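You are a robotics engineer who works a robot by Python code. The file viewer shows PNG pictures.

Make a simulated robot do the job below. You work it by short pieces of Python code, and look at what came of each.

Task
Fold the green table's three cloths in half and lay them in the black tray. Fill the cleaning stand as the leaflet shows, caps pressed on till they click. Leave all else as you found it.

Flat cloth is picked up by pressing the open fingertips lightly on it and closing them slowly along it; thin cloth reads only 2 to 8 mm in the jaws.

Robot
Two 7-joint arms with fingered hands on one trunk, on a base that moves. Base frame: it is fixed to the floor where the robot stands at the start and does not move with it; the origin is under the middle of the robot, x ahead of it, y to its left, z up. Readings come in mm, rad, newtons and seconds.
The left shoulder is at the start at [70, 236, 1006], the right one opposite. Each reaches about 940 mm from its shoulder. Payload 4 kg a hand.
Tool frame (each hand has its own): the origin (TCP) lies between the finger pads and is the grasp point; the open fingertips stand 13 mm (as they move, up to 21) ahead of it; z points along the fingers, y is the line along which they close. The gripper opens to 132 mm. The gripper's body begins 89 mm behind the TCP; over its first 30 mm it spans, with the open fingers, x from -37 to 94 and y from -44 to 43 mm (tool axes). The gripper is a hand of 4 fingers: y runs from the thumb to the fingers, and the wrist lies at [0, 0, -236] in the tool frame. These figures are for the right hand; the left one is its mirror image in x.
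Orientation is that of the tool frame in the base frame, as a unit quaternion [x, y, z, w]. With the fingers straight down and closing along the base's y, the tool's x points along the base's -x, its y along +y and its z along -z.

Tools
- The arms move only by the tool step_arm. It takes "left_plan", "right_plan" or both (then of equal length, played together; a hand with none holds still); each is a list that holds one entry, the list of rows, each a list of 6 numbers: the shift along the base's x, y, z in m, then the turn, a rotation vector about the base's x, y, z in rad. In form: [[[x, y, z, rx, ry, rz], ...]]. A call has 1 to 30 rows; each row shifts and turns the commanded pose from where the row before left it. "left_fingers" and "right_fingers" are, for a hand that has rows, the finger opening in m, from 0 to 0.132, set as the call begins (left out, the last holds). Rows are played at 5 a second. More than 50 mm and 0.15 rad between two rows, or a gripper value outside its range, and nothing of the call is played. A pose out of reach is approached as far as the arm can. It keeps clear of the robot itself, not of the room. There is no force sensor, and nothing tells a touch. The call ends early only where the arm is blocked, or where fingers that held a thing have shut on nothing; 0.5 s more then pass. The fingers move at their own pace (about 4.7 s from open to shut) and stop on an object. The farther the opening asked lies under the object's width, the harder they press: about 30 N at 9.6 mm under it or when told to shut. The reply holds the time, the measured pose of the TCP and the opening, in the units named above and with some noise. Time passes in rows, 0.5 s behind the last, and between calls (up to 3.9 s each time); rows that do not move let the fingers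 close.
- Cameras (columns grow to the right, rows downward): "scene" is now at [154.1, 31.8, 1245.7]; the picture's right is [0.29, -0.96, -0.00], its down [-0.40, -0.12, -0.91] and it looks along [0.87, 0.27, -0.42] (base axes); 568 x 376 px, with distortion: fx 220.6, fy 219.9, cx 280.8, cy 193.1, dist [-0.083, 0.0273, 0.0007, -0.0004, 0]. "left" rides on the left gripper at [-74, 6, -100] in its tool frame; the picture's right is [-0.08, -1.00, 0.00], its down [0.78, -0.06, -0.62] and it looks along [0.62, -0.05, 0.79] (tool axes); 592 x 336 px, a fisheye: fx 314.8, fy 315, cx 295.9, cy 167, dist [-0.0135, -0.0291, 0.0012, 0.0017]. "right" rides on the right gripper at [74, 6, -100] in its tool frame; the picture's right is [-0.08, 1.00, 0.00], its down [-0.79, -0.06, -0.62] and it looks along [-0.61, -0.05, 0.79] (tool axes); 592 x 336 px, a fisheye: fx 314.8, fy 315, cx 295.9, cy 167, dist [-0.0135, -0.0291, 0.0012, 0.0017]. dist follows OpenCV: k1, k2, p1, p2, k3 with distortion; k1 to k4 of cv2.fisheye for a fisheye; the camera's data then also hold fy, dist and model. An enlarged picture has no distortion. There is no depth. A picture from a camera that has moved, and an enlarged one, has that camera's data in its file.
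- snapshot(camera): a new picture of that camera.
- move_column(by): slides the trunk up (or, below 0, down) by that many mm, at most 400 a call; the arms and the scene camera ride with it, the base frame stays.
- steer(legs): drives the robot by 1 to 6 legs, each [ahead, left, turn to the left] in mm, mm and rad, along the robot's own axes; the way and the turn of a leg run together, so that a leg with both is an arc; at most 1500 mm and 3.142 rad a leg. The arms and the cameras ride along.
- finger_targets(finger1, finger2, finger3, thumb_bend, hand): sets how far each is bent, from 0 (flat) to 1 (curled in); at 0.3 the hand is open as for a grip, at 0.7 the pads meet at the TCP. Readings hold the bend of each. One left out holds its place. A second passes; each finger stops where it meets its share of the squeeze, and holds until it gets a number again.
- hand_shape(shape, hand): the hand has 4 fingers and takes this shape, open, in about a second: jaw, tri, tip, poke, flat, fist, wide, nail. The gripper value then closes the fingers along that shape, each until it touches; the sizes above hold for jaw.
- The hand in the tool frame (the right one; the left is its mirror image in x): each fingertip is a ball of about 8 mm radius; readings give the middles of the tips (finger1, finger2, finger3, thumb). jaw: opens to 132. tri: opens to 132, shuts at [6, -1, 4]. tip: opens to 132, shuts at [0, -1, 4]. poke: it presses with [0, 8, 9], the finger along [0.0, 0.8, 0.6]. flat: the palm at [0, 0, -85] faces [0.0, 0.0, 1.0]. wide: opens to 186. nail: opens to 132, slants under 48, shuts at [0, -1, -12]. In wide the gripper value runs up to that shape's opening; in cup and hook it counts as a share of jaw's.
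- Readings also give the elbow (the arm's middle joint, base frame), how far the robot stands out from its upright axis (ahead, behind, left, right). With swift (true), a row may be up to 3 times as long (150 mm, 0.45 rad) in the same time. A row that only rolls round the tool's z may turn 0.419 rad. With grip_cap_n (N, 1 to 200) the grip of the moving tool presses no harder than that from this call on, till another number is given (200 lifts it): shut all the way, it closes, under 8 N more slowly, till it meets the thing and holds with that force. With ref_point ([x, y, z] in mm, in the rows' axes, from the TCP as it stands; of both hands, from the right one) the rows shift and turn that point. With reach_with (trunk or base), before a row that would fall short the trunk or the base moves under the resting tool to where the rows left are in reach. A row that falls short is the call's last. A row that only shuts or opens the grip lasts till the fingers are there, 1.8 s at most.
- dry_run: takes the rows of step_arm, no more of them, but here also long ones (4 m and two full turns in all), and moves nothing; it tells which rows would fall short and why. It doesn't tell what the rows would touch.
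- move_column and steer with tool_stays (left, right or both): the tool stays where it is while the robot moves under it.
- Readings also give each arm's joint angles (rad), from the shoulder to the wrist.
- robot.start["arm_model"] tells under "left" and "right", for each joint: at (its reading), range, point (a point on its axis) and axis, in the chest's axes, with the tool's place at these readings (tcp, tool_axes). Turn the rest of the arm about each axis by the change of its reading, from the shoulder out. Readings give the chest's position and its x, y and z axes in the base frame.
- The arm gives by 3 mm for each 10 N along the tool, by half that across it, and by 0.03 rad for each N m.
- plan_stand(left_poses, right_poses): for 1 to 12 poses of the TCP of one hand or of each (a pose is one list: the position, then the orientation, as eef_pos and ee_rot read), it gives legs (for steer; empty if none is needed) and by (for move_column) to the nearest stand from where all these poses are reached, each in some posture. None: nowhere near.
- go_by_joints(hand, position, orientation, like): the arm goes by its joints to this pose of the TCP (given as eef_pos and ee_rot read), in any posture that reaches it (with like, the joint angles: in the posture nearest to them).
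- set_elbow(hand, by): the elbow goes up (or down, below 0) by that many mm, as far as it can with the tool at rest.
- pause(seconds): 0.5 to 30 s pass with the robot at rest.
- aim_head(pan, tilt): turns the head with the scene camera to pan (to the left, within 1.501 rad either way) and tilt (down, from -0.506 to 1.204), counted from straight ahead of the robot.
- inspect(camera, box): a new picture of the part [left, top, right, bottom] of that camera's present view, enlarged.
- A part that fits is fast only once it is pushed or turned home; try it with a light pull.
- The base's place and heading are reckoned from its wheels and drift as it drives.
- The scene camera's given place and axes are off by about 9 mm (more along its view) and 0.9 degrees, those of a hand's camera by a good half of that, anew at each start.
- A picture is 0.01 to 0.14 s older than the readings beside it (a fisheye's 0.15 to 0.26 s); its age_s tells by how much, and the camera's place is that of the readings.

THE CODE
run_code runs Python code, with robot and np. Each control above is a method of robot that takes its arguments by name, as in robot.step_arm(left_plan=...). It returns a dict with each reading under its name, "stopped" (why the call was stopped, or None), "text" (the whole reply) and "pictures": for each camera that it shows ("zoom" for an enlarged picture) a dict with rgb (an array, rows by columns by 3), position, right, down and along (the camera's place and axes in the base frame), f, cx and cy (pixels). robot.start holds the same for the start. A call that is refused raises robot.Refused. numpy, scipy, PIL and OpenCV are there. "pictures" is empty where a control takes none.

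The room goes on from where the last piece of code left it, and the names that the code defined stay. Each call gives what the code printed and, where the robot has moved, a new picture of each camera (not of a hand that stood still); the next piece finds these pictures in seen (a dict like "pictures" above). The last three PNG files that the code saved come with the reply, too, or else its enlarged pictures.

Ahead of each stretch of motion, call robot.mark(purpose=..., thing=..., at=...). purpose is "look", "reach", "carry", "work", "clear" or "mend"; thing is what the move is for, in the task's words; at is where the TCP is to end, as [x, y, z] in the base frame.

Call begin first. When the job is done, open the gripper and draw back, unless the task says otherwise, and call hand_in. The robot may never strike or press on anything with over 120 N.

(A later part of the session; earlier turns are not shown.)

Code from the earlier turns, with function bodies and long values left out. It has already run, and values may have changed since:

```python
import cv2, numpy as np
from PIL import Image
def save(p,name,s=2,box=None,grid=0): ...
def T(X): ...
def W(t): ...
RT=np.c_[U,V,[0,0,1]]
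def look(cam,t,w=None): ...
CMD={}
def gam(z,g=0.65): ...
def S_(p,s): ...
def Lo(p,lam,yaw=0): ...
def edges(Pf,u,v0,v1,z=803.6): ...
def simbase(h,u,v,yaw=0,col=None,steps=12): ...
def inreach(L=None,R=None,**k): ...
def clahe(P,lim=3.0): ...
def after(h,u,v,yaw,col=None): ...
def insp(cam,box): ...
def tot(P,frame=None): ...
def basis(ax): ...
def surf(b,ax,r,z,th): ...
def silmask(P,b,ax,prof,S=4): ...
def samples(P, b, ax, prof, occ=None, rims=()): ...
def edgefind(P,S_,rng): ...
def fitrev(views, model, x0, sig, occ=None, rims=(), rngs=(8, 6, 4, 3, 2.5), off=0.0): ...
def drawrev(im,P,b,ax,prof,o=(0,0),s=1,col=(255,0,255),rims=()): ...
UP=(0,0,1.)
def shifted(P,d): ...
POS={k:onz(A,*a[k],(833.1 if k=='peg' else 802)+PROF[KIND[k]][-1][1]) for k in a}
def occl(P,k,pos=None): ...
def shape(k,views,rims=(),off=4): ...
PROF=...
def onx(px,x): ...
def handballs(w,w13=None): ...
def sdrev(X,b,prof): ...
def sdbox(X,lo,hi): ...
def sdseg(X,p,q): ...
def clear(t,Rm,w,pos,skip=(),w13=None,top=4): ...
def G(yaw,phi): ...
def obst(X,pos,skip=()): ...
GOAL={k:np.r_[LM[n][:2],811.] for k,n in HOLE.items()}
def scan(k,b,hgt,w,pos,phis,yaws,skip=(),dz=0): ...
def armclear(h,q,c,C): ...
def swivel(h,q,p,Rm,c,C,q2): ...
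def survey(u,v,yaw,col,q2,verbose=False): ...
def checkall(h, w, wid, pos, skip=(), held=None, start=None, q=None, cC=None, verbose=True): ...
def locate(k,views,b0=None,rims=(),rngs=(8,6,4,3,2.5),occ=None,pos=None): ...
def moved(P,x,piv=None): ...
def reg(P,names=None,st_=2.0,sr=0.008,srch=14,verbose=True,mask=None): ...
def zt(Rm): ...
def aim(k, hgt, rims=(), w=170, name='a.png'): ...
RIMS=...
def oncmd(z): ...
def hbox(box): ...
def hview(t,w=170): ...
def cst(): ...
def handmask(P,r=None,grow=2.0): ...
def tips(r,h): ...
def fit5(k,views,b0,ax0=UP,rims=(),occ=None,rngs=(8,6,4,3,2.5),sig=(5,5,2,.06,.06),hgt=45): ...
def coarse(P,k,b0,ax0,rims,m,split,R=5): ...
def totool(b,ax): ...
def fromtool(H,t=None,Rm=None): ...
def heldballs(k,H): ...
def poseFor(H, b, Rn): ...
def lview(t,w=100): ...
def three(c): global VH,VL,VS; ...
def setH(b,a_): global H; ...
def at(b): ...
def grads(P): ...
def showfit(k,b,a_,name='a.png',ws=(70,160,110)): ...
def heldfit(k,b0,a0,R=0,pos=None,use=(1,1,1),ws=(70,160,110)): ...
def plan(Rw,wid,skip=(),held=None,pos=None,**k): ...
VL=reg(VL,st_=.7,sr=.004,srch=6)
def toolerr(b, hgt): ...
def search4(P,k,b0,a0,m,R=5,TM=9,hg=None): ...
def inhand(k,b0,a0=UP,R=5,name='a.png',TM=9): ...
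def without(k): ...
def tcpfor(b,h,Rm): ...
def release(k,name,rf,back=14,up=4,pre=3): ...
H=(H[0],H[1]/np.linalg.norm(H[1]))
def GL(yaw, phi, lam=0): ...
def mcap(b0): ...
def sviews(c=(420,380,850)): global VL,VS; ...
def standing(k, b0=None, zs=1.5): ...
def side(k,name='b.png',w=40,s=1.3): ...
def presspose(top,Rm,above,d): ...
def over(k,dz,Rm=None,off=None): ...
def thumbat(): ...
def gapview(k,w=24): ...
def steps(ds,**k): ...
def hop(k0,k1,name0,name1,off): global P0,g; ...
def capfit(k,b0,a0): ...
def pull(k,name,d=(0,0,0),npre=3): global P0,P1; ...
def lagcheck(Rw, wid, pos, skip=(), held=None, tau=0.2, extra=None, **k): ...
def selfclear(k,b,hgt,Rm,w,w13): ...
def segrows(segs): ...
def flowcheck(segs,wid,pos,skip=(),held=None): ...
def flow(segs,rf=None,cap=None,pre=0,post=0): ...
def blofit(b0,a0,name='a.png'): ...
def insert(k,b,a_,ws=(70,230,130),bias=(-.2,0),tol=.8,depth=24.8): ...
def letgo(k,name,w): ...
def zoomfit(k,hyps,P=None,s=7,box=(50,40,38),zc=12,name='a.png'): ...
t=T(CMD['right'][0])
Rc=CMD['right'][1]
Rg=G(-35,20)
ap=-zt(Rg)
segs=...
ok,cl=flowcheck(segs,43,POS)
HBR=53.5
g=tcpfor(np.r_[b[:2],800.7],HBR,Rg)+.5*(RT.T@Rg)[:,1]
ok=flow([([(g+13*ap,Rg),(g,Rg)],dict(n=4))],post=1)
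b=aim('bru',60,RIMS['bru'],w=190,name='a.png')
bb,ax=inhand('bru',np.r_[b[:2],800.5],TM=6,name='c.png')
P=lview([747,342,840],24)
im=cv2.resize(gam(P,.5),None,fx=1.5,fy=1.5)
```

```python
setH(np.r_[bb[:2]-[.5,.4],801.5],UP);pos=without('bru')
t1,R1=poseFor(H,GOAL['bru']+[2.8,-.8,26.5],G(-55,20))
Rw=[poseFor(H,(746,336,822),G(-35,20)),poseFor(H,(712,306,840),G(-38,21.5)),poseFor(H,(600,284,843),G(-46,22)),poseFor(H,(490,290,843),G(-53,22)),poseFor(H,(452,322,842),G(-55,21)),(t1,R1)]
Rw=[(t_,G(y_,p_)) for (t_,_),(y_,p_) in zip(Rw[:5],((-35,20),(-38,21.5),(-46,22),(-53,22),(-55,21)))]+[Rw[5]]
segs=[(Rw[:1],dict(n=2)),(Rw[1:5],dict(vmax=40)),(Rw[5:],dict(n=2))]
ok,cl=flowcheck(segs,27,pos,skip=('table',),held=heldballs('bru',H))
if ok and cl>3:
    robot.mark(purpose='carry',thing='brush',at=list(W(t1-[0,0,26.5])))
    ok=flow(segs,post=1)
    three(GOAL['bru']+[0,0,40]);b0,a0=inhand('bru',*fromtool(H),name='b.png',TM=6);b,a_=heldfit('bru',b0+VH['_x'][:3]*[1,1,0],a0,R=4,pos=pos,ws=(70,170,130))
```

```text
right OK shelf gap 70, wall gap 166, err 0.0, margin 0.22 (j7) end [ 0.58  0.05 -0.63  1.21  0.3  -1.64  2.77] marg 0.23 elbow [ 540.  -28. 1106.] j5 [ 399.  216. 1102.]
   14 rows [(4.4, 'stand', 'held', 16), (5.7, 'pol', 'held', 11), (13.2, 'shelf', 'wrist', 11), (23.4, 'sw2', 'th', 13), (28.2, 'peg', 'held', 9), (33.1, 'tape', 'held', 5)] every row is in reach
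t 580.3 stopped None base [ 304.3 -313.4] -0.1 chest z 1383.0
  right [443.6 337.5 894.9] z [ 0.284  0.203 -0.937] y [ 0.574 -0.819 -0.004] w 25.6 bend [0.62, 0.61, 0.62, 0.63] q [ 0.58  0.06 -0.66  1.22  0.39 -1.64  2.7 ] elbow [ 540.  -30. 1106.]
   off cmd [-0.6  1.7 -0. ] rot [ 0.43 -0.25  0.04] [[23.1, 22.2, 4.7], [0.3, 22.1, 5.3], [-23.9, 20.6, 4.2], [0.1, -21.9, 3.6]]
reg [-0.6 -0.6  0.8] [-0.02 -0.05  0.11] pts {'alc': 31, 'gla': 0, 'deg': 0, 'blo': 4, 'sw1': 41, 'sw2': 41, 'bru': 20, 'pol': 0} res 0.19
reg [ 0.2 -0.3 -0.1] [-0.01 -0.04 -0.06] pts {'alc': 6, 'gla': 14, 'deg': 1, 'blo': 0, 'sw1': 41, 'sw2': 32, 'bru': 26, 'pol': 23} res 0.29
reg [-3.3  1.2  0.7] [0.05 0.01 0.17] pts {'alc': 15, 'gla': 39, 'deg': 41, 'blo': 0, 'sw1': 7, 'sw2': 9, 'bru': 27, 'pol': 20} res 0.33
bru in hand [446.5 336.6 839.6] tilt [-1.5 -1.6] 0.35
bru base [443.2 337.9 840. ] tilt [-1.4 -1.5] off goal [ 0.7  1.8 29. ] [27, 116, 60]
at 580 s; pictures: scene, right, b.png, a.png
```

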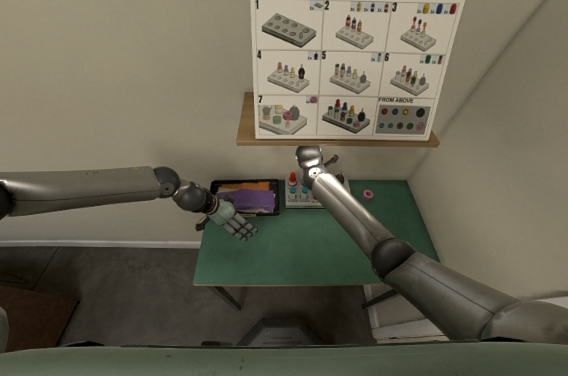

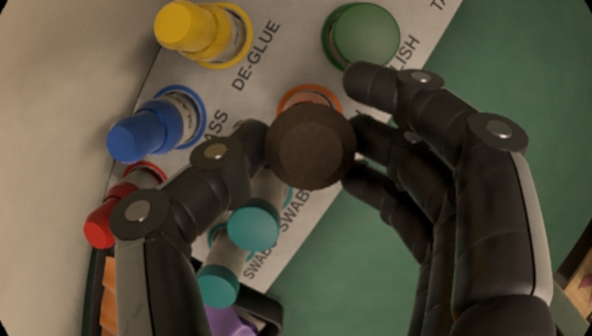

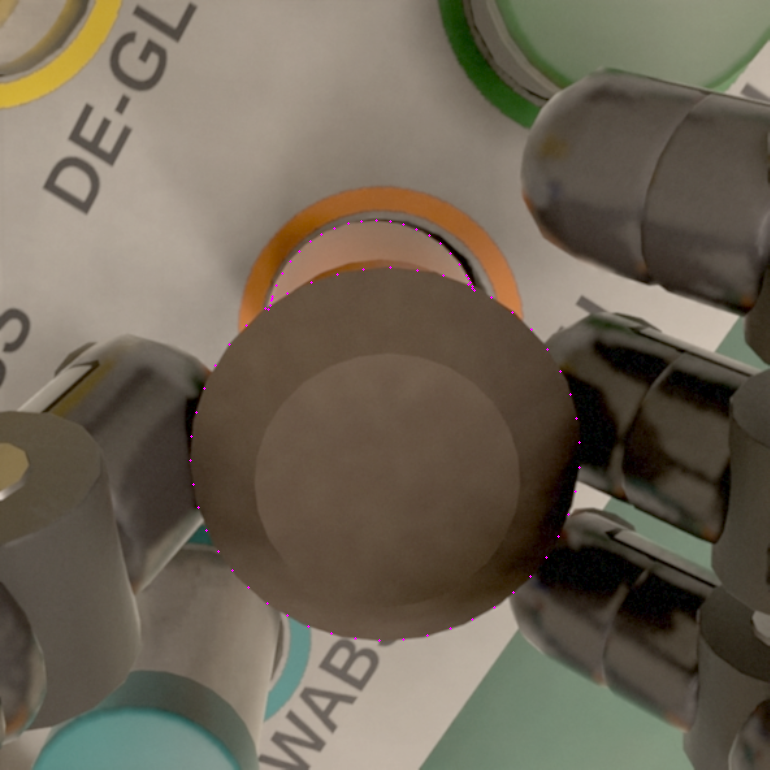

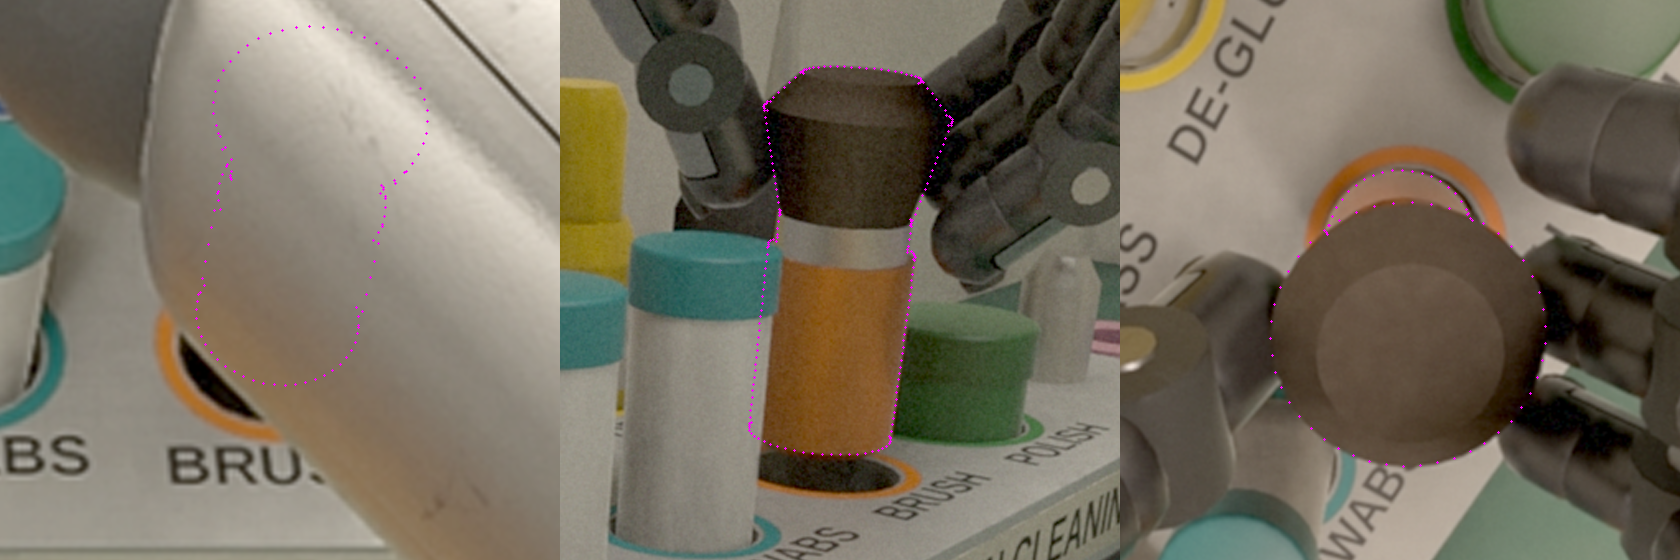

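```python
a_=a_*[.8,.8,1];a_/=np.linalg.norm(a_);setH(b,a_)
ok=flow([([at(GOAL['bru']+[0,0,24.6])],dict(n=2))],post=1)
three(GOAL['bru']+[0,0,40]);b,a_=heldfit('bru',*fromtool(H),R=1.5,pos=pos,ws=(70,170,130),use=(0,1,1))
```

```text
t 581.1 stopped None base [ 304.3 -313.4] -0.1 chest z 1383.0
  right [443.1 336.6 890.3] z [ 0.264  0.18  -0.947] y [ 0.577 -0.817  0.006] w 25.6 bend [0.62, 0.61, 0.62, 0.63] q [ 0.58  0.04 -0.62  1.19  0.38 -1.64  2.68] elbow [ 535.  -30. 1106.]
   off cmd [-1.5  1.4 -0.2] rot [ 0.17 -0.23  0.23] [[23.1, 22.2, 4.7], [0.3, 22.1, 5.3], [-23.9, 20.6, 4.2], [0.1, -21.9, 3.6]]
reg [-0.5 -0.6  0.8] [-0.02 -0.05  0.13] pts {'alc': 32, 'gla': 0, 'deg': 0, 'blo': 3, 'sw1': 41, 'sw2': 41, 'bru': 21, 'pol': 0} res 0.19
reg [ 0.1 -0.5 -0.4] [ 0.   -0.05 -0.01] pts {'alc': 7, 'gla': 14, 'deg': 1, 'blo': 0, 'sw1': 41, 'sw2': 33, 'bru': 26, 'pol': 23} res 0.33
reg [-3.5  1.7  0.9] [ 0.11 -0.15  0.23] pts {'alc': 13, 'gla': 40, 'deg': 41, 'blo': 0, 'sw1': 5, 'sw2': 10, 'bru': 19, 'pol': 21} res 0.37
bru base [443.  336.7 835.5] tilt [-0.9 -0.5] off goal [ 0.6  0.5 24.5] [112, 63]
at 581 s; pictures: scene, right, a.png
```

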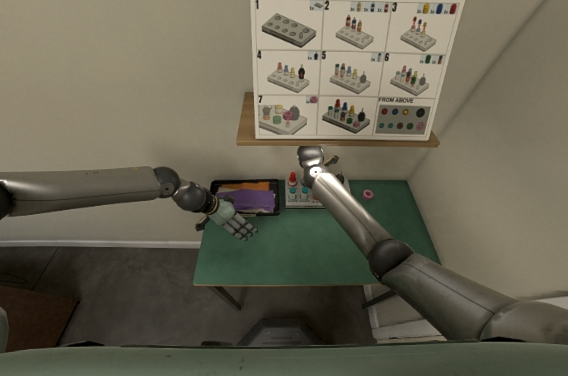

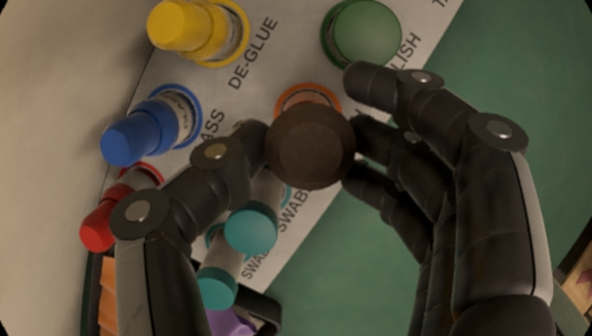

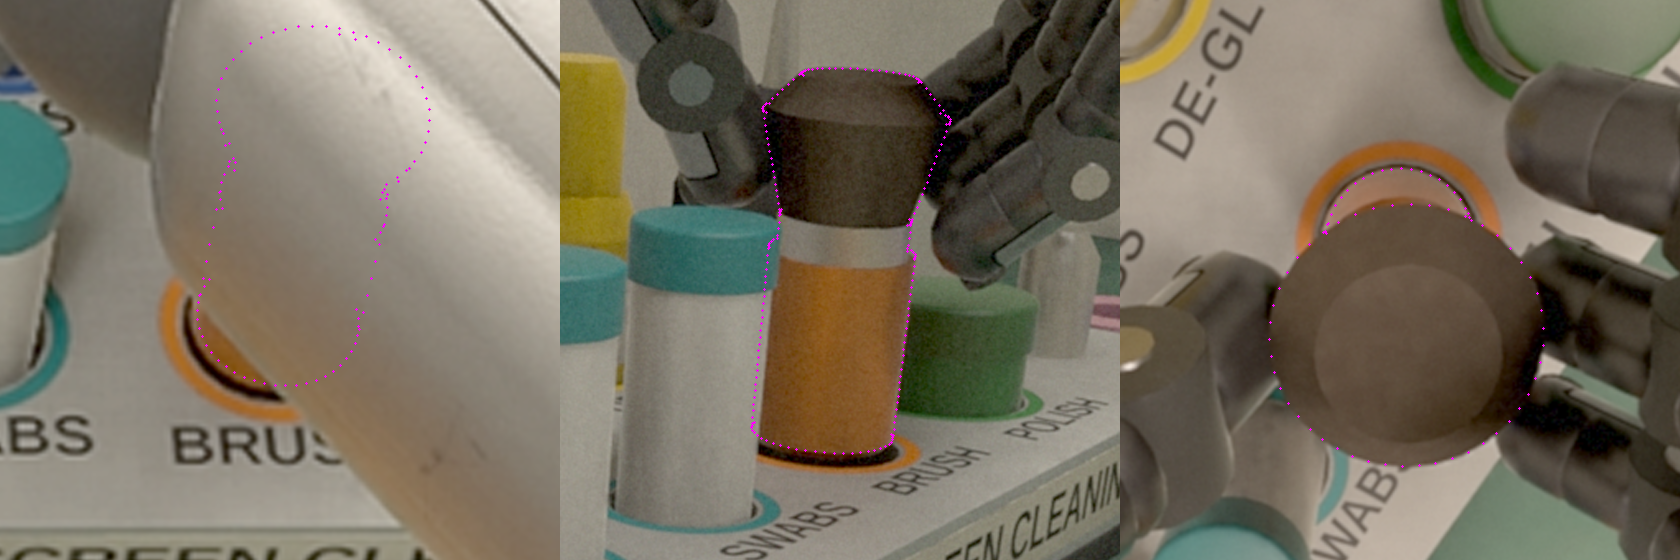

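```python
r=steps([(-.6,-.4,-1),(0,0,-3),(0,0,-5),(0,0,-6),(0,0,-6),(0,0,-3.8)])
three(GOAL['bru']+[0,0,40]);showfit('bru',GOAL['bru'],np.array([0,0,1.]),name='b.png',ws=(70,170,130))
```

```text
t 582.8 stopped None base [ 304.3 -313.4] -0.1 chest z 1383.0
  right [443.3 336.1 865.9] z [ 0.265  0.178 -0.948] y [ 0.575 -0.818  0.008] w 25.4 bend [0.62, 0.61, 0.62, 0.63] q [ 0.56  0.02 -0.61  1.13  0.38 -1.57  2.68] elbow [ 528.  -34. 1103.]
   off cmd [-0.7  1.4  0.2] [[23.1, 22.2, 4.7], [0.3, 22.1, 5.3], [-23.9, 20.6, 4.2], [0.1, -21.9, 3.6]] thumb [431.7 354.8 862.4]
reg [-0.7 -0.4  0.6] [-0.01  0.01  0.02] pts {'alc': 25, 'gla': 0, 'deg': 0, 'blo': 15, 'sw1': 41, 'sw2': 38, 'bru': 0, 'pol': 1} res 0.19
reg [ 0.1 -0.2  0. ] [-0.03 -0.02 -0.07] pts {'alc': 7, 'gla': 14, 'deg': 1, 'blo': 0, 'sw1': 41, 'sw2': 33, 'bru': 6, 'pol': 14} res 0.30
reg [-3.1  0.6  1.2] [ 0.31 -0.13  0.26] pts {'alc': 10, 'gla': 40, 'deg': 39, 'blo': 0, 'sw1': 4, 'sw2': 20, 'bru': 12, 'pol': 23} res 0.47
at 583 s; pictures: scene, right, b.png
```

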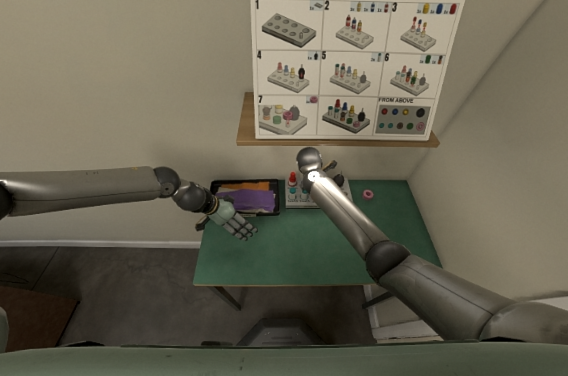

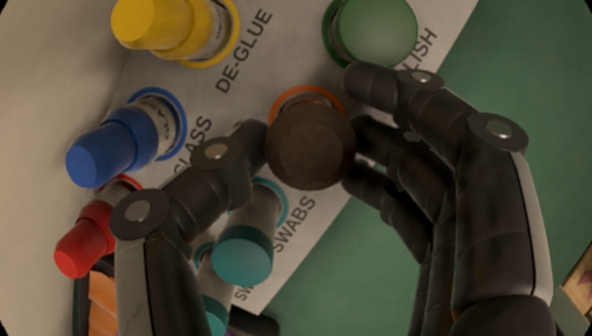

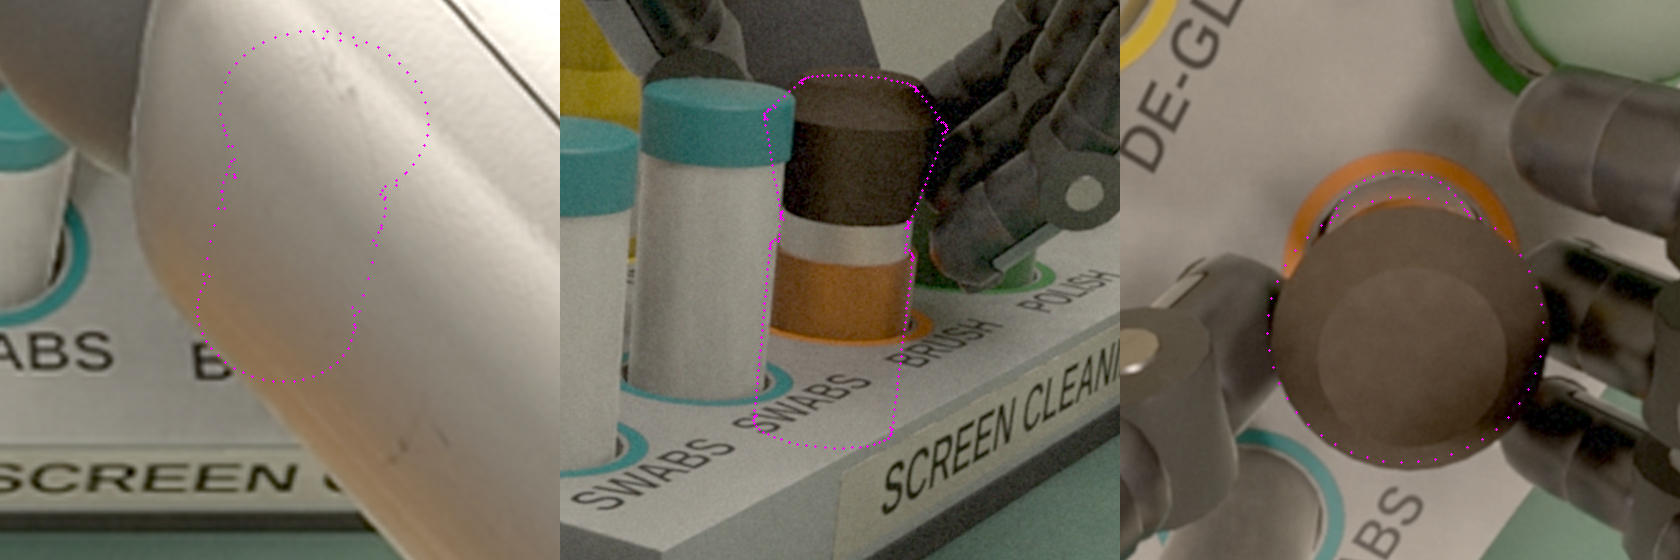

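```python
r=letgo('bru','brush',43)
GOAL['tape']=np.array([554.1,335.7,833.1]);print(PROF['tape'],RIMS['tape'])
print('pick');scan('tape',POS['tape'],12,52,POS,(0,5,10),range(-60,61,10),skip=('table',))
print('place');scan('tape',GOAL['tape'],12,50,POS,(0,5,10),range(-90,91,10),skip=('stand','peg'))
three(GOAL['bru']+[0,0,40]);showfit('bru',GOAL['bru'],np.array([0,0,1.]),name='b.png',ws=(70,170,130))
```

```text
t 584.1 stopped None base [ 304.3 -313.4] -0.1 chest z 1383.0
  right [443.3 336.3 865.9] z [ 0.264  0.18  -0.947] y [ 0.577 -0.817  0.006] w 42.2 bend [0.57, 0.57, 0.57, 0.58] q [ 0.56  0.02 -0.61  1.13  0.38 -1.57  2.68] elbow [ 528.  -34. 1103.]
   off cmd [-0.7  1.6  0.2] [[22.9, 30.0, 5.4], [-0.2, 28.7, 4.9], [-23.0, 28.4, 4.9], [-0.1, -31.4, 4.2]] thumb [426.2 362.7 861.7]
[(21, 0), (21, 18)] [(1, 'top')]
pick
   phi 0 -60:30back/th -50:25back/cam -40:15back/cam -30:7back/cam -20:1back/cam -10:-3back/cam 0:-4back/cam 10:-4back/cam 20:-0back/cam 30:5back/cam 40:13back/cam 50:22back/cam 60:28back/f1
   phi 5 -60:32back/th -50:32back/cam -40:23back/cam -30:16back/cam -20:10back/cam -10:7back/cam 0:6back/cam 10:6back/cam 20:9back/cam 30:14back/cam 40:20back/cam 50:28back/cam 60:30back/f1
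   phi 10 -60:34back/th -50:34stand/th -40:29stand/th -30:25back/cam -20:20back/cam -10:17back/cam 0:16back/cam 10:16back/cam 20:19back/cam 30:23back/cam 40:28back/cam 50:35back/cam 60:33back/f1
place
   phi 0 -90:-3blo/th -80:-7blo/th -70:-6blo/th -60:-1blo/th -50:4blo/th -40:9pol/th -30:3pol/th -20:-3pol/th -10:-7pol/th 0:-8pol/th 10:-7pol/th 20:-3pol/th 30:3pol/th 40:7blo/f1 50:0blo/f1 60:-5blo/f1 70:-7blo/f1 80:-6blo/f1 90:-2blo/f1
   phi 5 -90:-5blo/th -80:-7blo/th -70:-4blo/th -60:-0blo/th -50:5blo/th -40:8pol/th -30:2pol/th -20:-4pol/th -10:-7pol/th 0:-8pol/th 10:-6pol/th 20:-2pol/th 30:4pol/th 40:8blo/f1 50:2blo/f1 60:-3blo/f1 70:-5blo/f1 80:-5blo/f1 90:-2blo/f1
   phi 10 -90:-7blo/th -80:-7blo/th -70:-4blo/th -60:1blo/th -50:7blo/th -40:7pol/th -30:1pol/th -20:-5pol/th -10:-8pol/th 0:-8pol/th 10:-6pol/th 20:-1pol/th 30:5pol/th 40:9blo/f1 50:4blo/f1 60:-1blo/f1 70:-4blo/f1 80:-4blo/f1 90:-1blo/f1
reg [-0.7 -0.4  0.5] [-0.01  0.01  0.02] pts {'alc': 25, 'gla': 0, 'deg': 0, 'blo': 15, 'sw1': 39, 'sw2': 34, 'bru': 0, 'pol': 1} res 0.19
reg [ 0.  -0.3 -0.1] [-0.02 -0.04 -0.08] pts {'alc': 6, 'gla': 15, 'deg': 1, 'blo': 0, 'sw1': 40, 'sw2': 32, 'bru': 8, 'pol': 1} res 0.32
reg [-3.5  0.5  0.5] [ 0.42 -0.3   0.28] pts {'alc': 8, 'gla': 35, 'deg': 39, 'blo': 0, 'sw1': 9, 'sw2': 24, 'bru': 20, 'pol': 24} res 0.44
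at 584 s; pictures: scene, right, b.png
```

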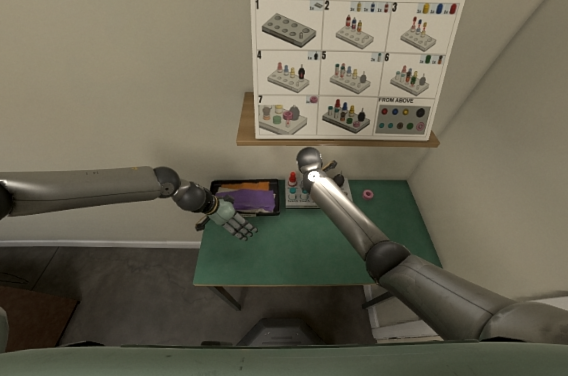

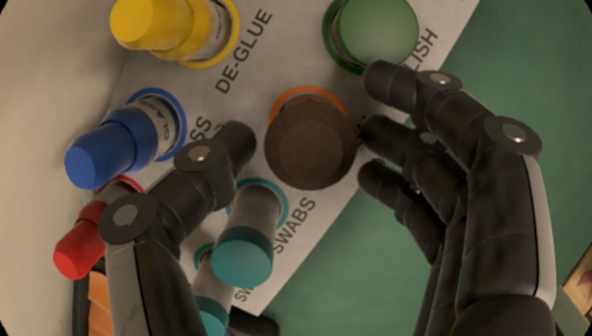

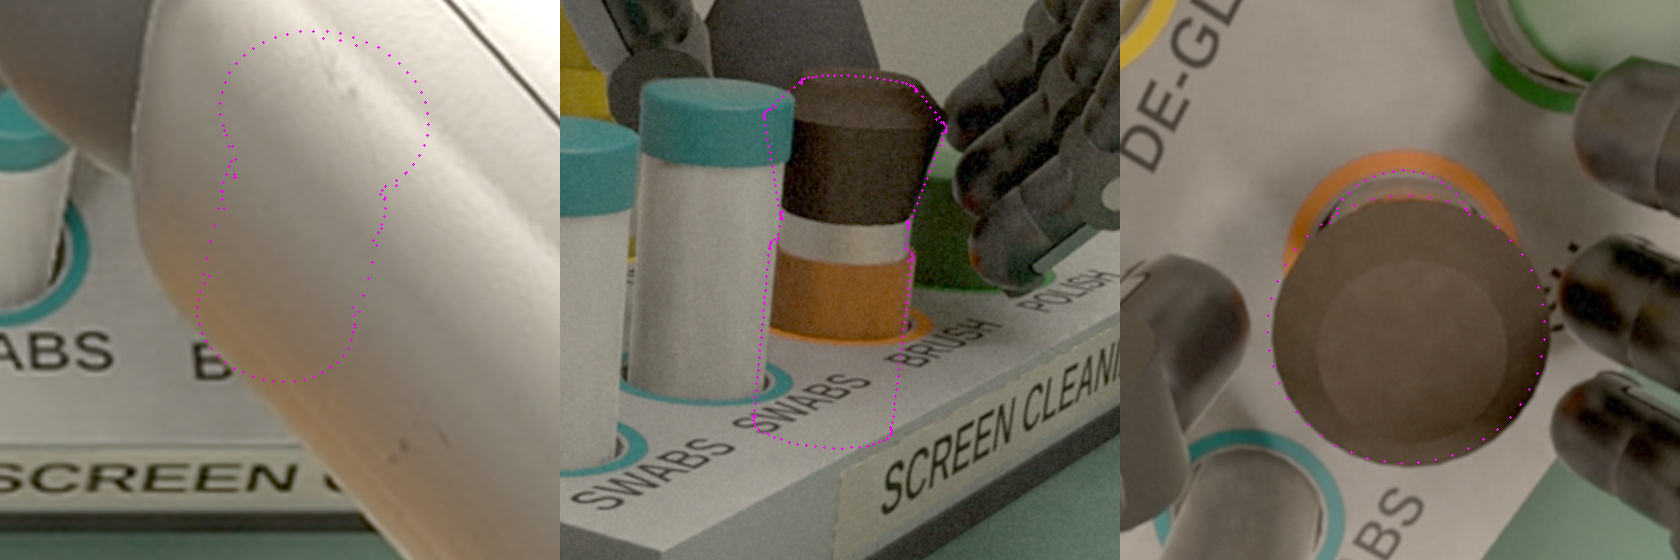

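```python
HT=13.3
t=T(CMD['right'][0]);Rc=CMD['right'][1];Rg=GL(-42,7,1);g=tcpfor(POS['tape']+[2.3,-1.8,-1.2],HT,Rg)
segs=[([(t+[-1,-1,18],Rc),(t+[1,-3,37],G(-55,21))],dict(n=3)),([(t+[34,-14,42],G(-54,22)),((560,322,903),G(-49,19)),((632,346,880),G(-44,11)),(g+[-3,-2,42],GL(-42,8,1))],dict(vmax=38)),([(g+[0,0,26],Rg)],dict(n=2))]
ok,cl=flowcheck(segs,43,POS);ok,cl2=flowcheck(segs,53,POS)
checkall('right',[(g,Rg)],53,POS,start=(W(g+[0,0,26]),Rg))
```

```text
right OK shelf gap 62, wall gap 229, err 0.1, margin 0.31 (j7) end [ 0.63  0.14  0.06  0.89  0.08 -1.44  2.1 ] marg 0.54 elbow [ 588.  -12. 1124.] j5 [ 627.  264. 1082.]
   13 rows [(2.2, 'bru', 'th', 1), (5.7, 'shelf', 'wrist', 4), (7.2, 'pol', 'f1', 0), (12.1, 'tape', 'th', 12), (12.4, 'sw2', 'th', 0), (13.1, 'stand', 'f3', 0)] every row is in reach
right OK shelf gap 62, wall gap 229, err 0.1, margin 0.31 (j7) end [ 0.63  0.14  0.06  0.89  0.08 -1.44  2.1 ] marg 0.54 elbow [ 588.  -12. 1124.] j5 [ 627.  264. 1082.]
   13 rows [(5.7, 'shelf', 'wrist', 4), (7.2, 'bru', 'th', 1), (7.3, 'pol', 'f1', 0), (13.1, 'stand', 'f3', 0), (13.3, 'sw2', 'th', 0), (13.9, 'bracket', 'wrist', 10)] every row is in reach
  clear [(1.4, 'table', 'f3', [666, 359, 819]), (4.4, 'tape', 'th', [666, 359, 819]), (23.2, 'bracket', 'wrist', [666, 359, 845]), (28.0, 'back', 'cam', [666, 359, 845]), (32.5, 'stand', 'th', [666, 359, 819])]
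at 584 s; pictures: scene
```

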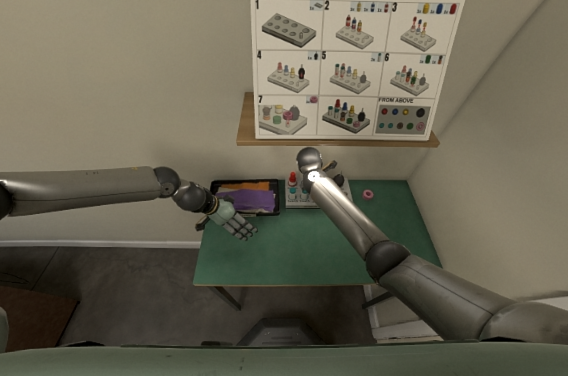

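```python
robot.mark(purpose='reach',thing='tape roll',at=list(W(g)))
ok=flow(segs,post=1,rf=53)
b=aim('tape',18,RIMS['tape'],w=200,name='a.png')
sviews();standing('bru');save(gam(VL,.6)[::-1,::-1],'b.png',1.5)
```

```text
t 587.8 stopped None base [ 304.3 -313.4] -0.1 chest z 1383.1
  right [664.8 360.9 843.8] z [ 0.1    0.08  -0.992] y [ 0.743 -0.669  0.021] w 51.9 bend [0.54, 0.54, 0.54, 0.55] q [ 0.62  0.13  0.05  0.91  0.14 -1.44  2.05] elbow [ 585.  -15. 1122.]
   off cmd [-1.   1.5 -0.7] rot [ 0.05 -0.33 -0.  ] [[22.7, 33.7, 4.8], [0.2, 34.2, 4.7], [-22.3, 33.2, 5.1], [0.5, -36.1, 3.8]]
tape seen at [666.5 358.  802.5] shift [ 1.3 -2.2  0.5] res 0.22
reg [-0.8 -0.8  0.9] [ 0.01 -0.04  0.08] pts {'alc': 41, 'gla': 43, 'deg': 40, 'blo': 35, 'sw1': 43, 'sw2': 43, 'bru': 46, 'pol': 43} res 0.25
reg [ 0.1 -0.5 -0.2] [ 0.01 -0.04 -0.03] pts {'alc': 38, 'gla': 21, 'deg': 0, 'blo': 0, 'sw1': 43, 'sw2': 32, 'bru': 29, 'pol': 23} res 0.28
bru top [443.2 336.7 879. ] off [0.8 0.5 1.5] tilt [-0.1  1. ] 0.26
at 588 s; pictures: scene, right, a.png, b.png
```

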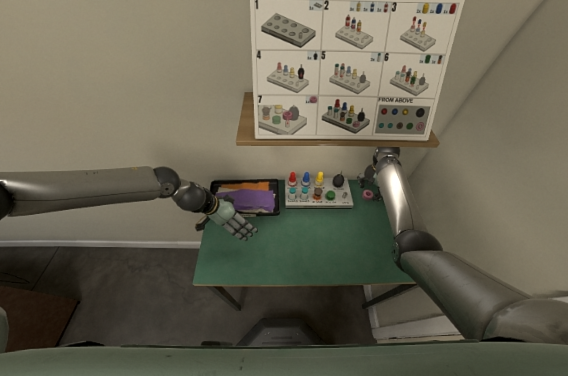

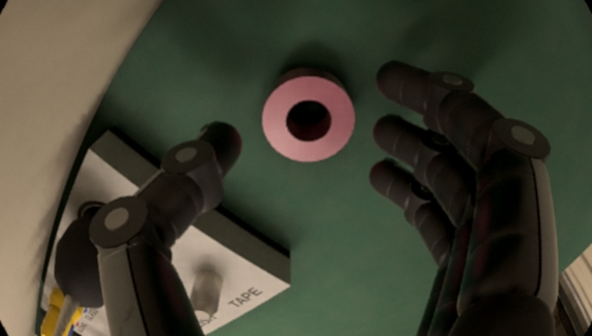

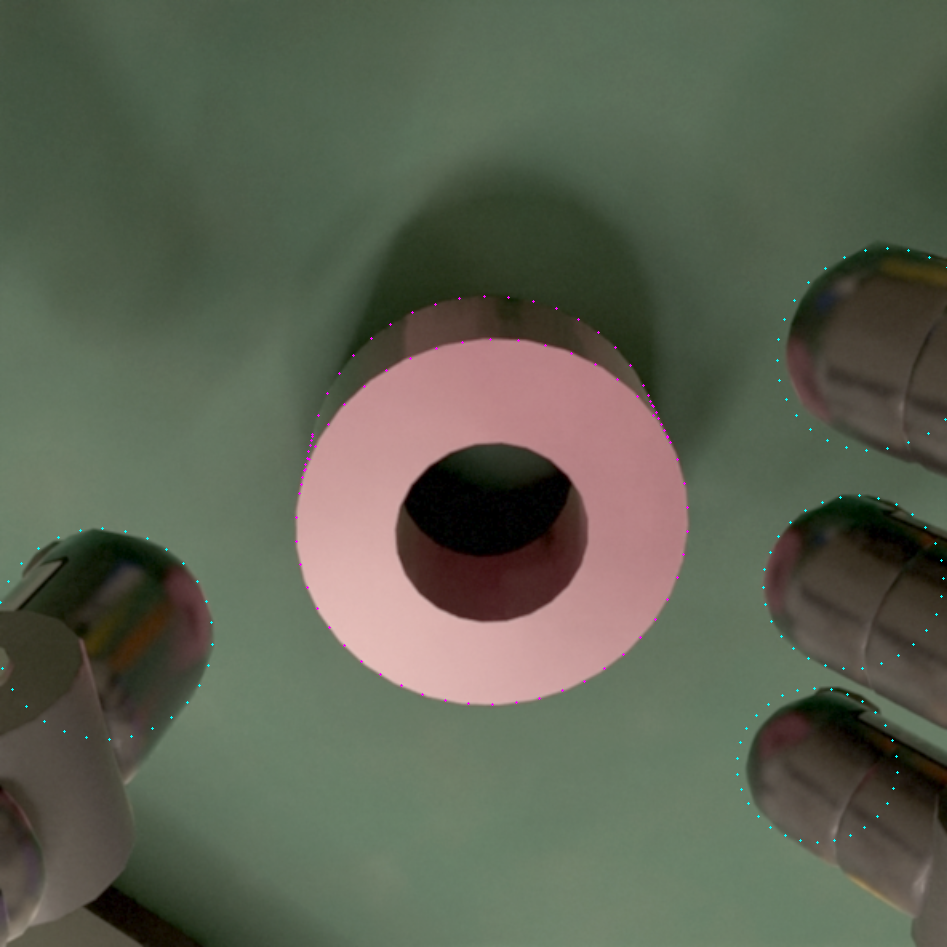

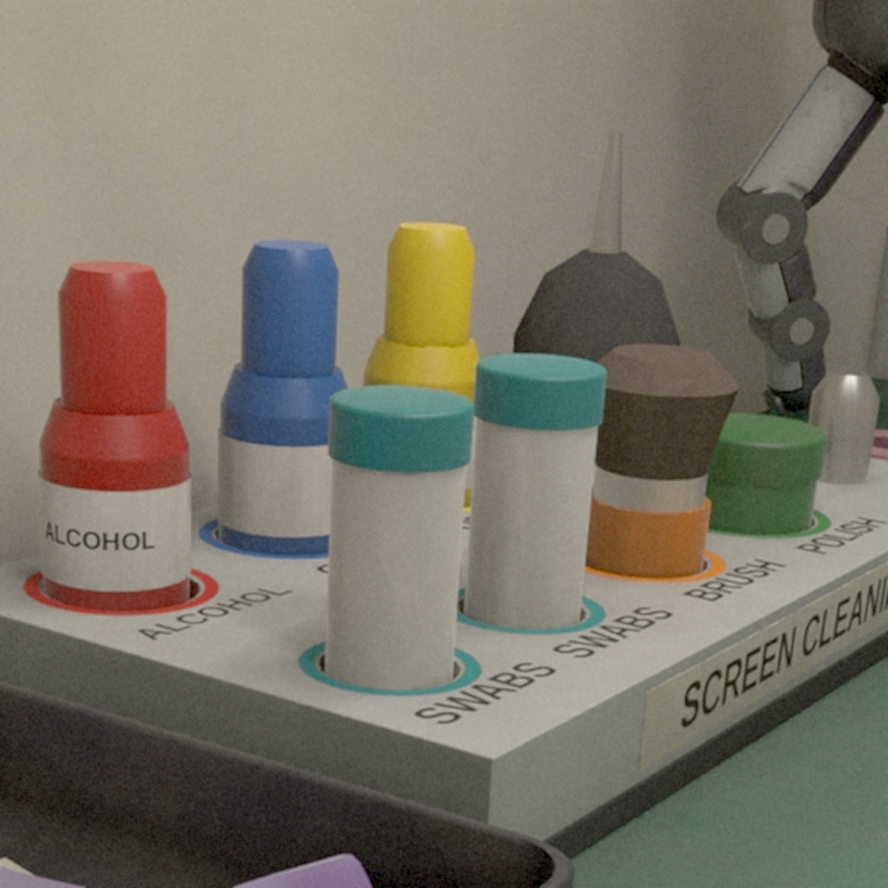

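```python
g=tcpfor(np.r_[b[:2]+[.2,.4],801.8],HT,Rg)+.4*(RT.T@Rg)[:,1]
ok=flow([([(g+[0,0,10],Rg),(g,Rg)],dict(n=4))],post=1)
b=aim('tape',18,RIMS['tape'],w=200,name='a.png');d=toolerr(np.r_[b[:2],801.8],HT)
P=tot(look('scene',[665,360,815],40));save(gam(P,.6),'b.png',1.6)
```

```text
t 588.9 stopped None base [ 304.3 -313.4] -0.1 chest z 1383.1
  right [664.5 360.2 819.2] z [ 0.098  0.079 -0.992] y [ 0.743 -0.669  0.02 ] w 51.9 bend [0.54, 0.54, 0.54, 0.55] q [ 0.64  0.12  0.06  0.81  0.14 -1.36  2.05] elbow [ 583.  -10. 1126.]
   off cmd [-0.7  1.2 -0.3] rot [-0.01 -0.23  0.  ] [[22.7, 33.7, 4.8], [0.2, 34.2, 4.7], [-22.3, 33.2, 5.1], [0.5, -36.1, 3.8]]
tape seen at [667.3 357.9 799.3] shift [ 2.1 -2.3 -2.7] res 0.18
needed shift [ 0.32 -0.21 -0.01] along closing line 0.38
at 589 s; pictures: scene, right, a.png, b.png
```

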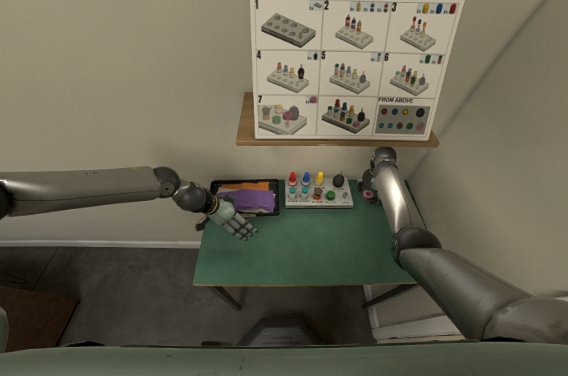

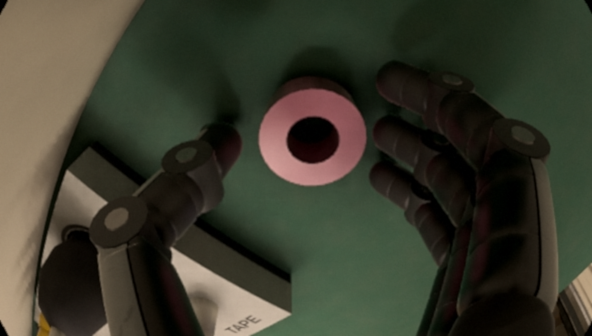

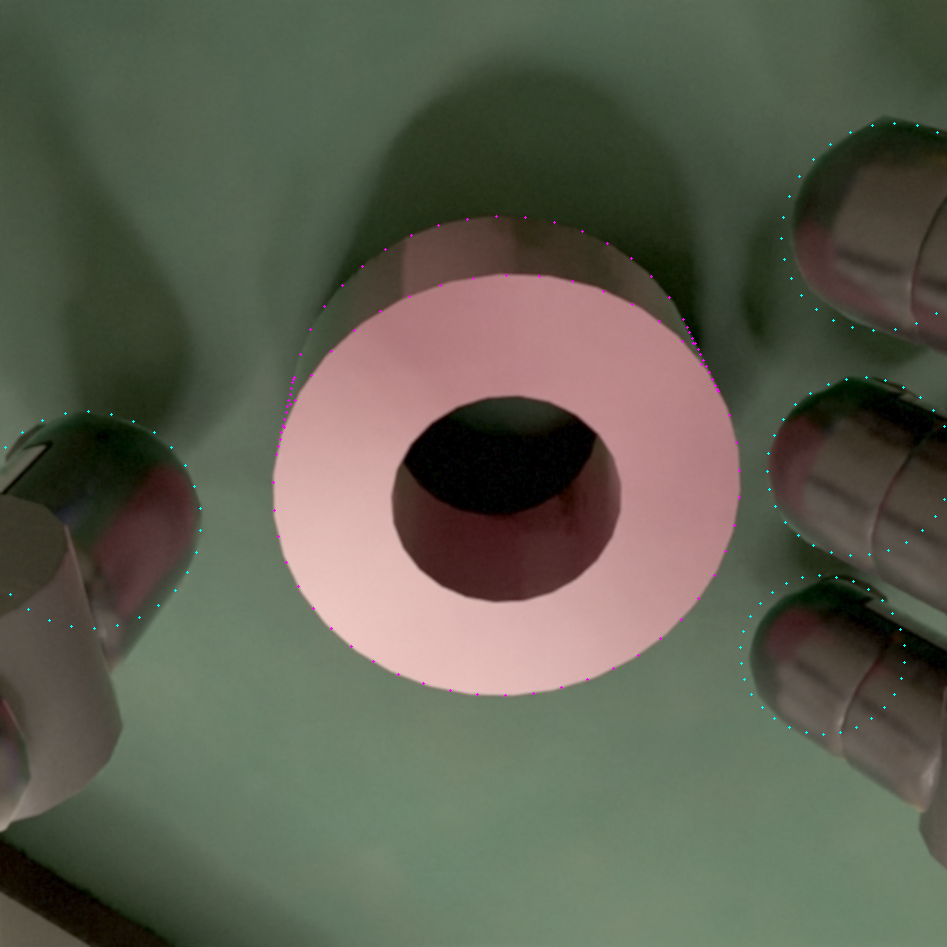

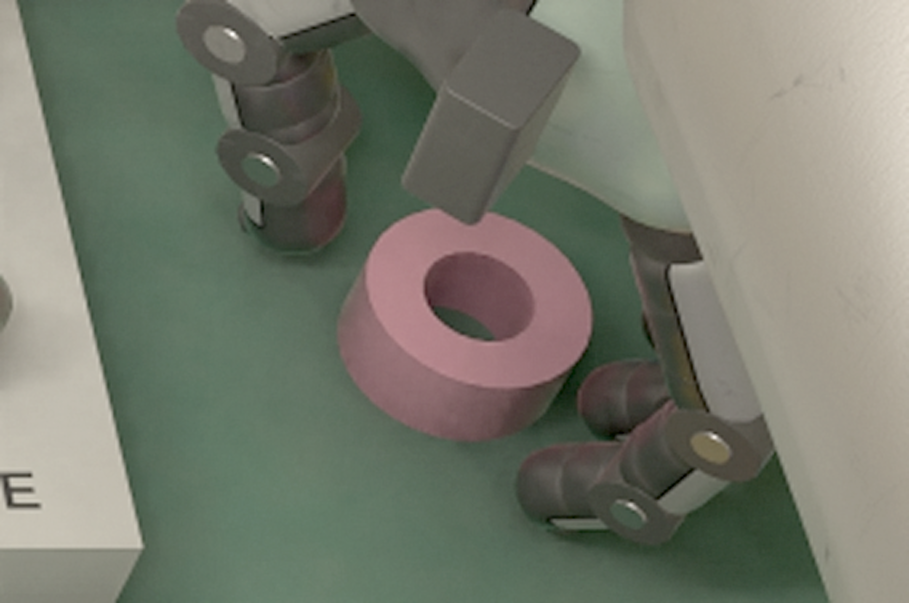

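```python
r=steps([(.3,-.2,-1.5),(0,0,0),(0,0,0),(0,0,0),(0,0,0)],right_fingers=.037,grip_cap_n=18)
bb,ax=inhand('tape',np.r_[b[:2],800.3],TM=6,name='c.png')
ax=ax*[.4,.4,1];ax/=np.linalg.norm(ax);setH(np.r_[bb[:2],800.3],ax);pos=without('tape')
t1,R1=poseFor(H,GOAL['tape']+[2.8,-.8,31],GL(-42,7,1))
Rw=[poseFor(H,(666,356,824),GL(-42,7,1)),poseFor(H,(648,346,858),GL(-42,8,1)),poseFor(H,(600,334,872),GL(-42,8,1)),poseFor(H,(568,334,871),GL(-42,7,1)),(t1,R1)]
segs=[(Rw[:1],dict(n=2)),(Rw[1:4],dict(vmax=28)),(Rw[4:],dict(n=2))]
ok,cl=flowcheck(segs,38,pos,skip=('table',),held=heldballs('tape',H))
```

```text
t 590.5 stopped None base [ 304.3 -313.4] -0.1 chest z 1383.1
  right [664.7 361.  818.1] z [ 0.101  0.078 -0.992] y [ 0.743 -0.669  0.023] w 36.1 bend [0.61, 0.57, 0.6, 0.6] q [ 0.65  0.12  0.06  0.8   0.14 -1.36  2.05] elbow [ 584.   -9. 1127.]
   off cmd [-0.8  2.2  0.1] [[22.7, 24.2, 3.3], [-0.7, 30.5, 4.9], [-22.6, 25.6, 4.1], [0.3, -24.8, 3.0]] thumb [646.8 378.  814.6]
tape in hand [667.9 356.7 802.4] tilt [ 1.7 -1.5] 0.24
right OK shelf gap 66, wall gap 230, err 0.0, margin 0.35 (j6) end [ 0.54  0.05 -0.17  1.17  0.25 -1.64  2.17] marg 0.37 elbow [ 553.  -36. 1101.] j5 [ 520.  244. 1104.]
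   10 rows [(8.5, 'peg', 'held', 9), (8.8, 'bracket', 'wrist', 3), (9.3, 'shelf', 'wrist', 5), (18.0, 'blo', 'th', 9), (24.0, 'pol', 'th', 9), (27.9, 'back', 'cam', 1)] every row is in reach
at 591 s; pictures: scene, right, c.png
```

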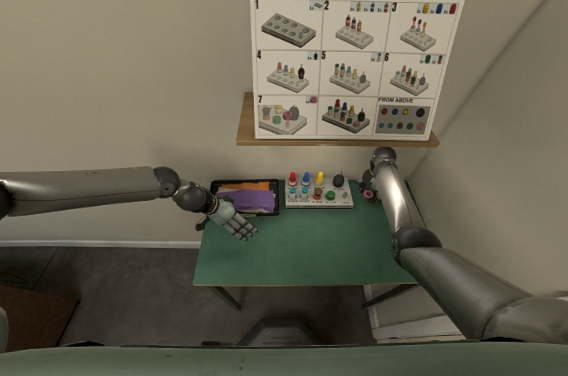

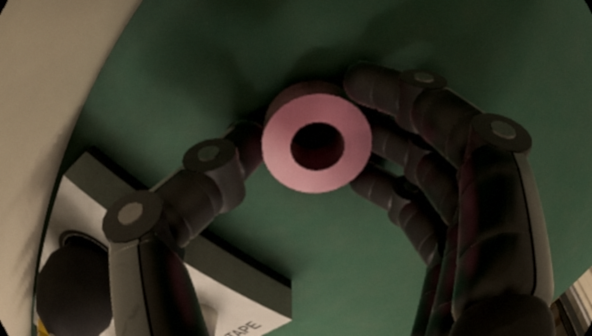

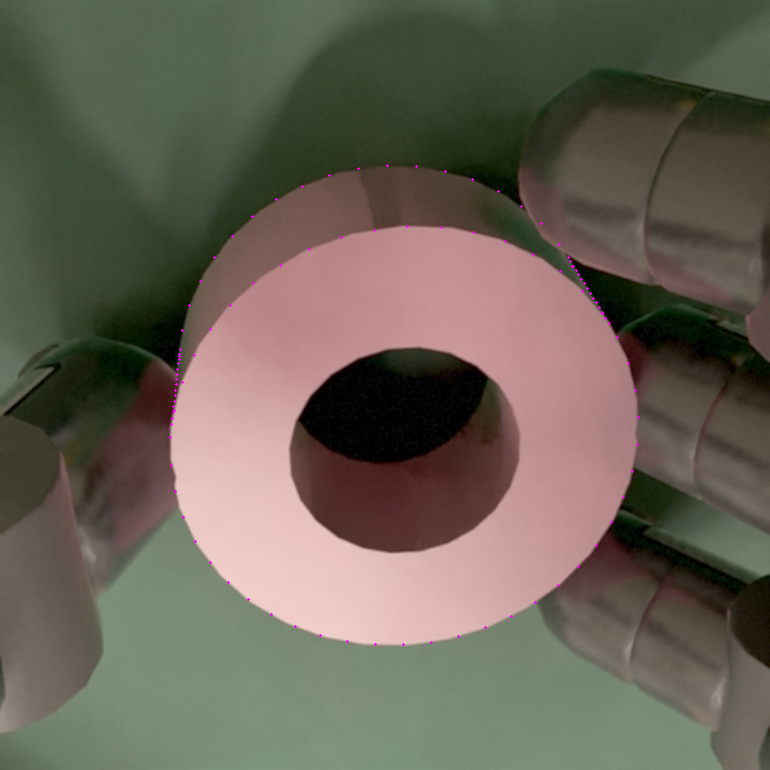

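```python
robot.mark(purpose='carry',thing='tape roll',at=list(W(t1-[0,0,31])))
ok=flow(segs,post=1)
three(GOAL['tape']+[0,0,25]);b0,a0=inhand('tape',*fromtool(H),name='b.png',TM=6);b,a_=heldfit('tape',b0+VH['_x'][:3]*[1,1,0],a0,R=4,pos=pos,ws=(70,110,150))
```

```text
t 593.1 stopped None base [ 304.3 -313.4] -0.1 chest z 1383.1
  right [552.7 338.7 881.9] z [ 0.11   0.069 -0.991] y [ 0.741 -0.671  0.036] w 36.8 bend [0.59, 0.57, 0.58, 0.59] q [ 0.54  0.06 -0.18  1.18  0.3  -1.65  2.14] elbow [ 553.  -37. 1100.]
   off cmd [-1.7  1.6  0.1] rot [ 0.04 -0.24 -0.16] [[22.7, 26.6, 4.9], [-0.3, 28.0, 6.4], [-23.1, 28.7, 5.3], [0.2, -26.5, 3.9]]
reg [-1.  -0.7  0.9] [-0.   -0.05  0.08] pts {'alc': 43, 'gla': 43, 'deg': 40, 'blo': 17, 'sw1': 43, 'sw2': 43, 'bru': 43, 'pol': 40} res 0.26
reg [ 0.2 -0.3 -0.1] [-0.04 -0.04 -0.05] pts {'alc': 0, 'gla': 0, 'deg': 0, 'blo': 0, 'sw1': 25, 'sw2': 32, 'bru': 30, 'pol': 25} res 0.23
reg [-3.1  1.9  1.8] [ 0.13 -0.09 -0.04] pts {'alc': 0, 'gla': 2, 'deg': 26, 'blo': 3, 'sw1': 0, 'sw2': 0, 'bru': 3, 'pol': 5} res 0.25
tape in hand [555.5 336.  864.8] tilt [-0.2 -0. ] 0.24
tape base [552.5 338.1 866.1] tilt [-0.3 -0.3] off goal [-1.6  2.4 33. ] [37, 36, 69]
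at 593 s; pictures: scene, right, b.png, a.png
```

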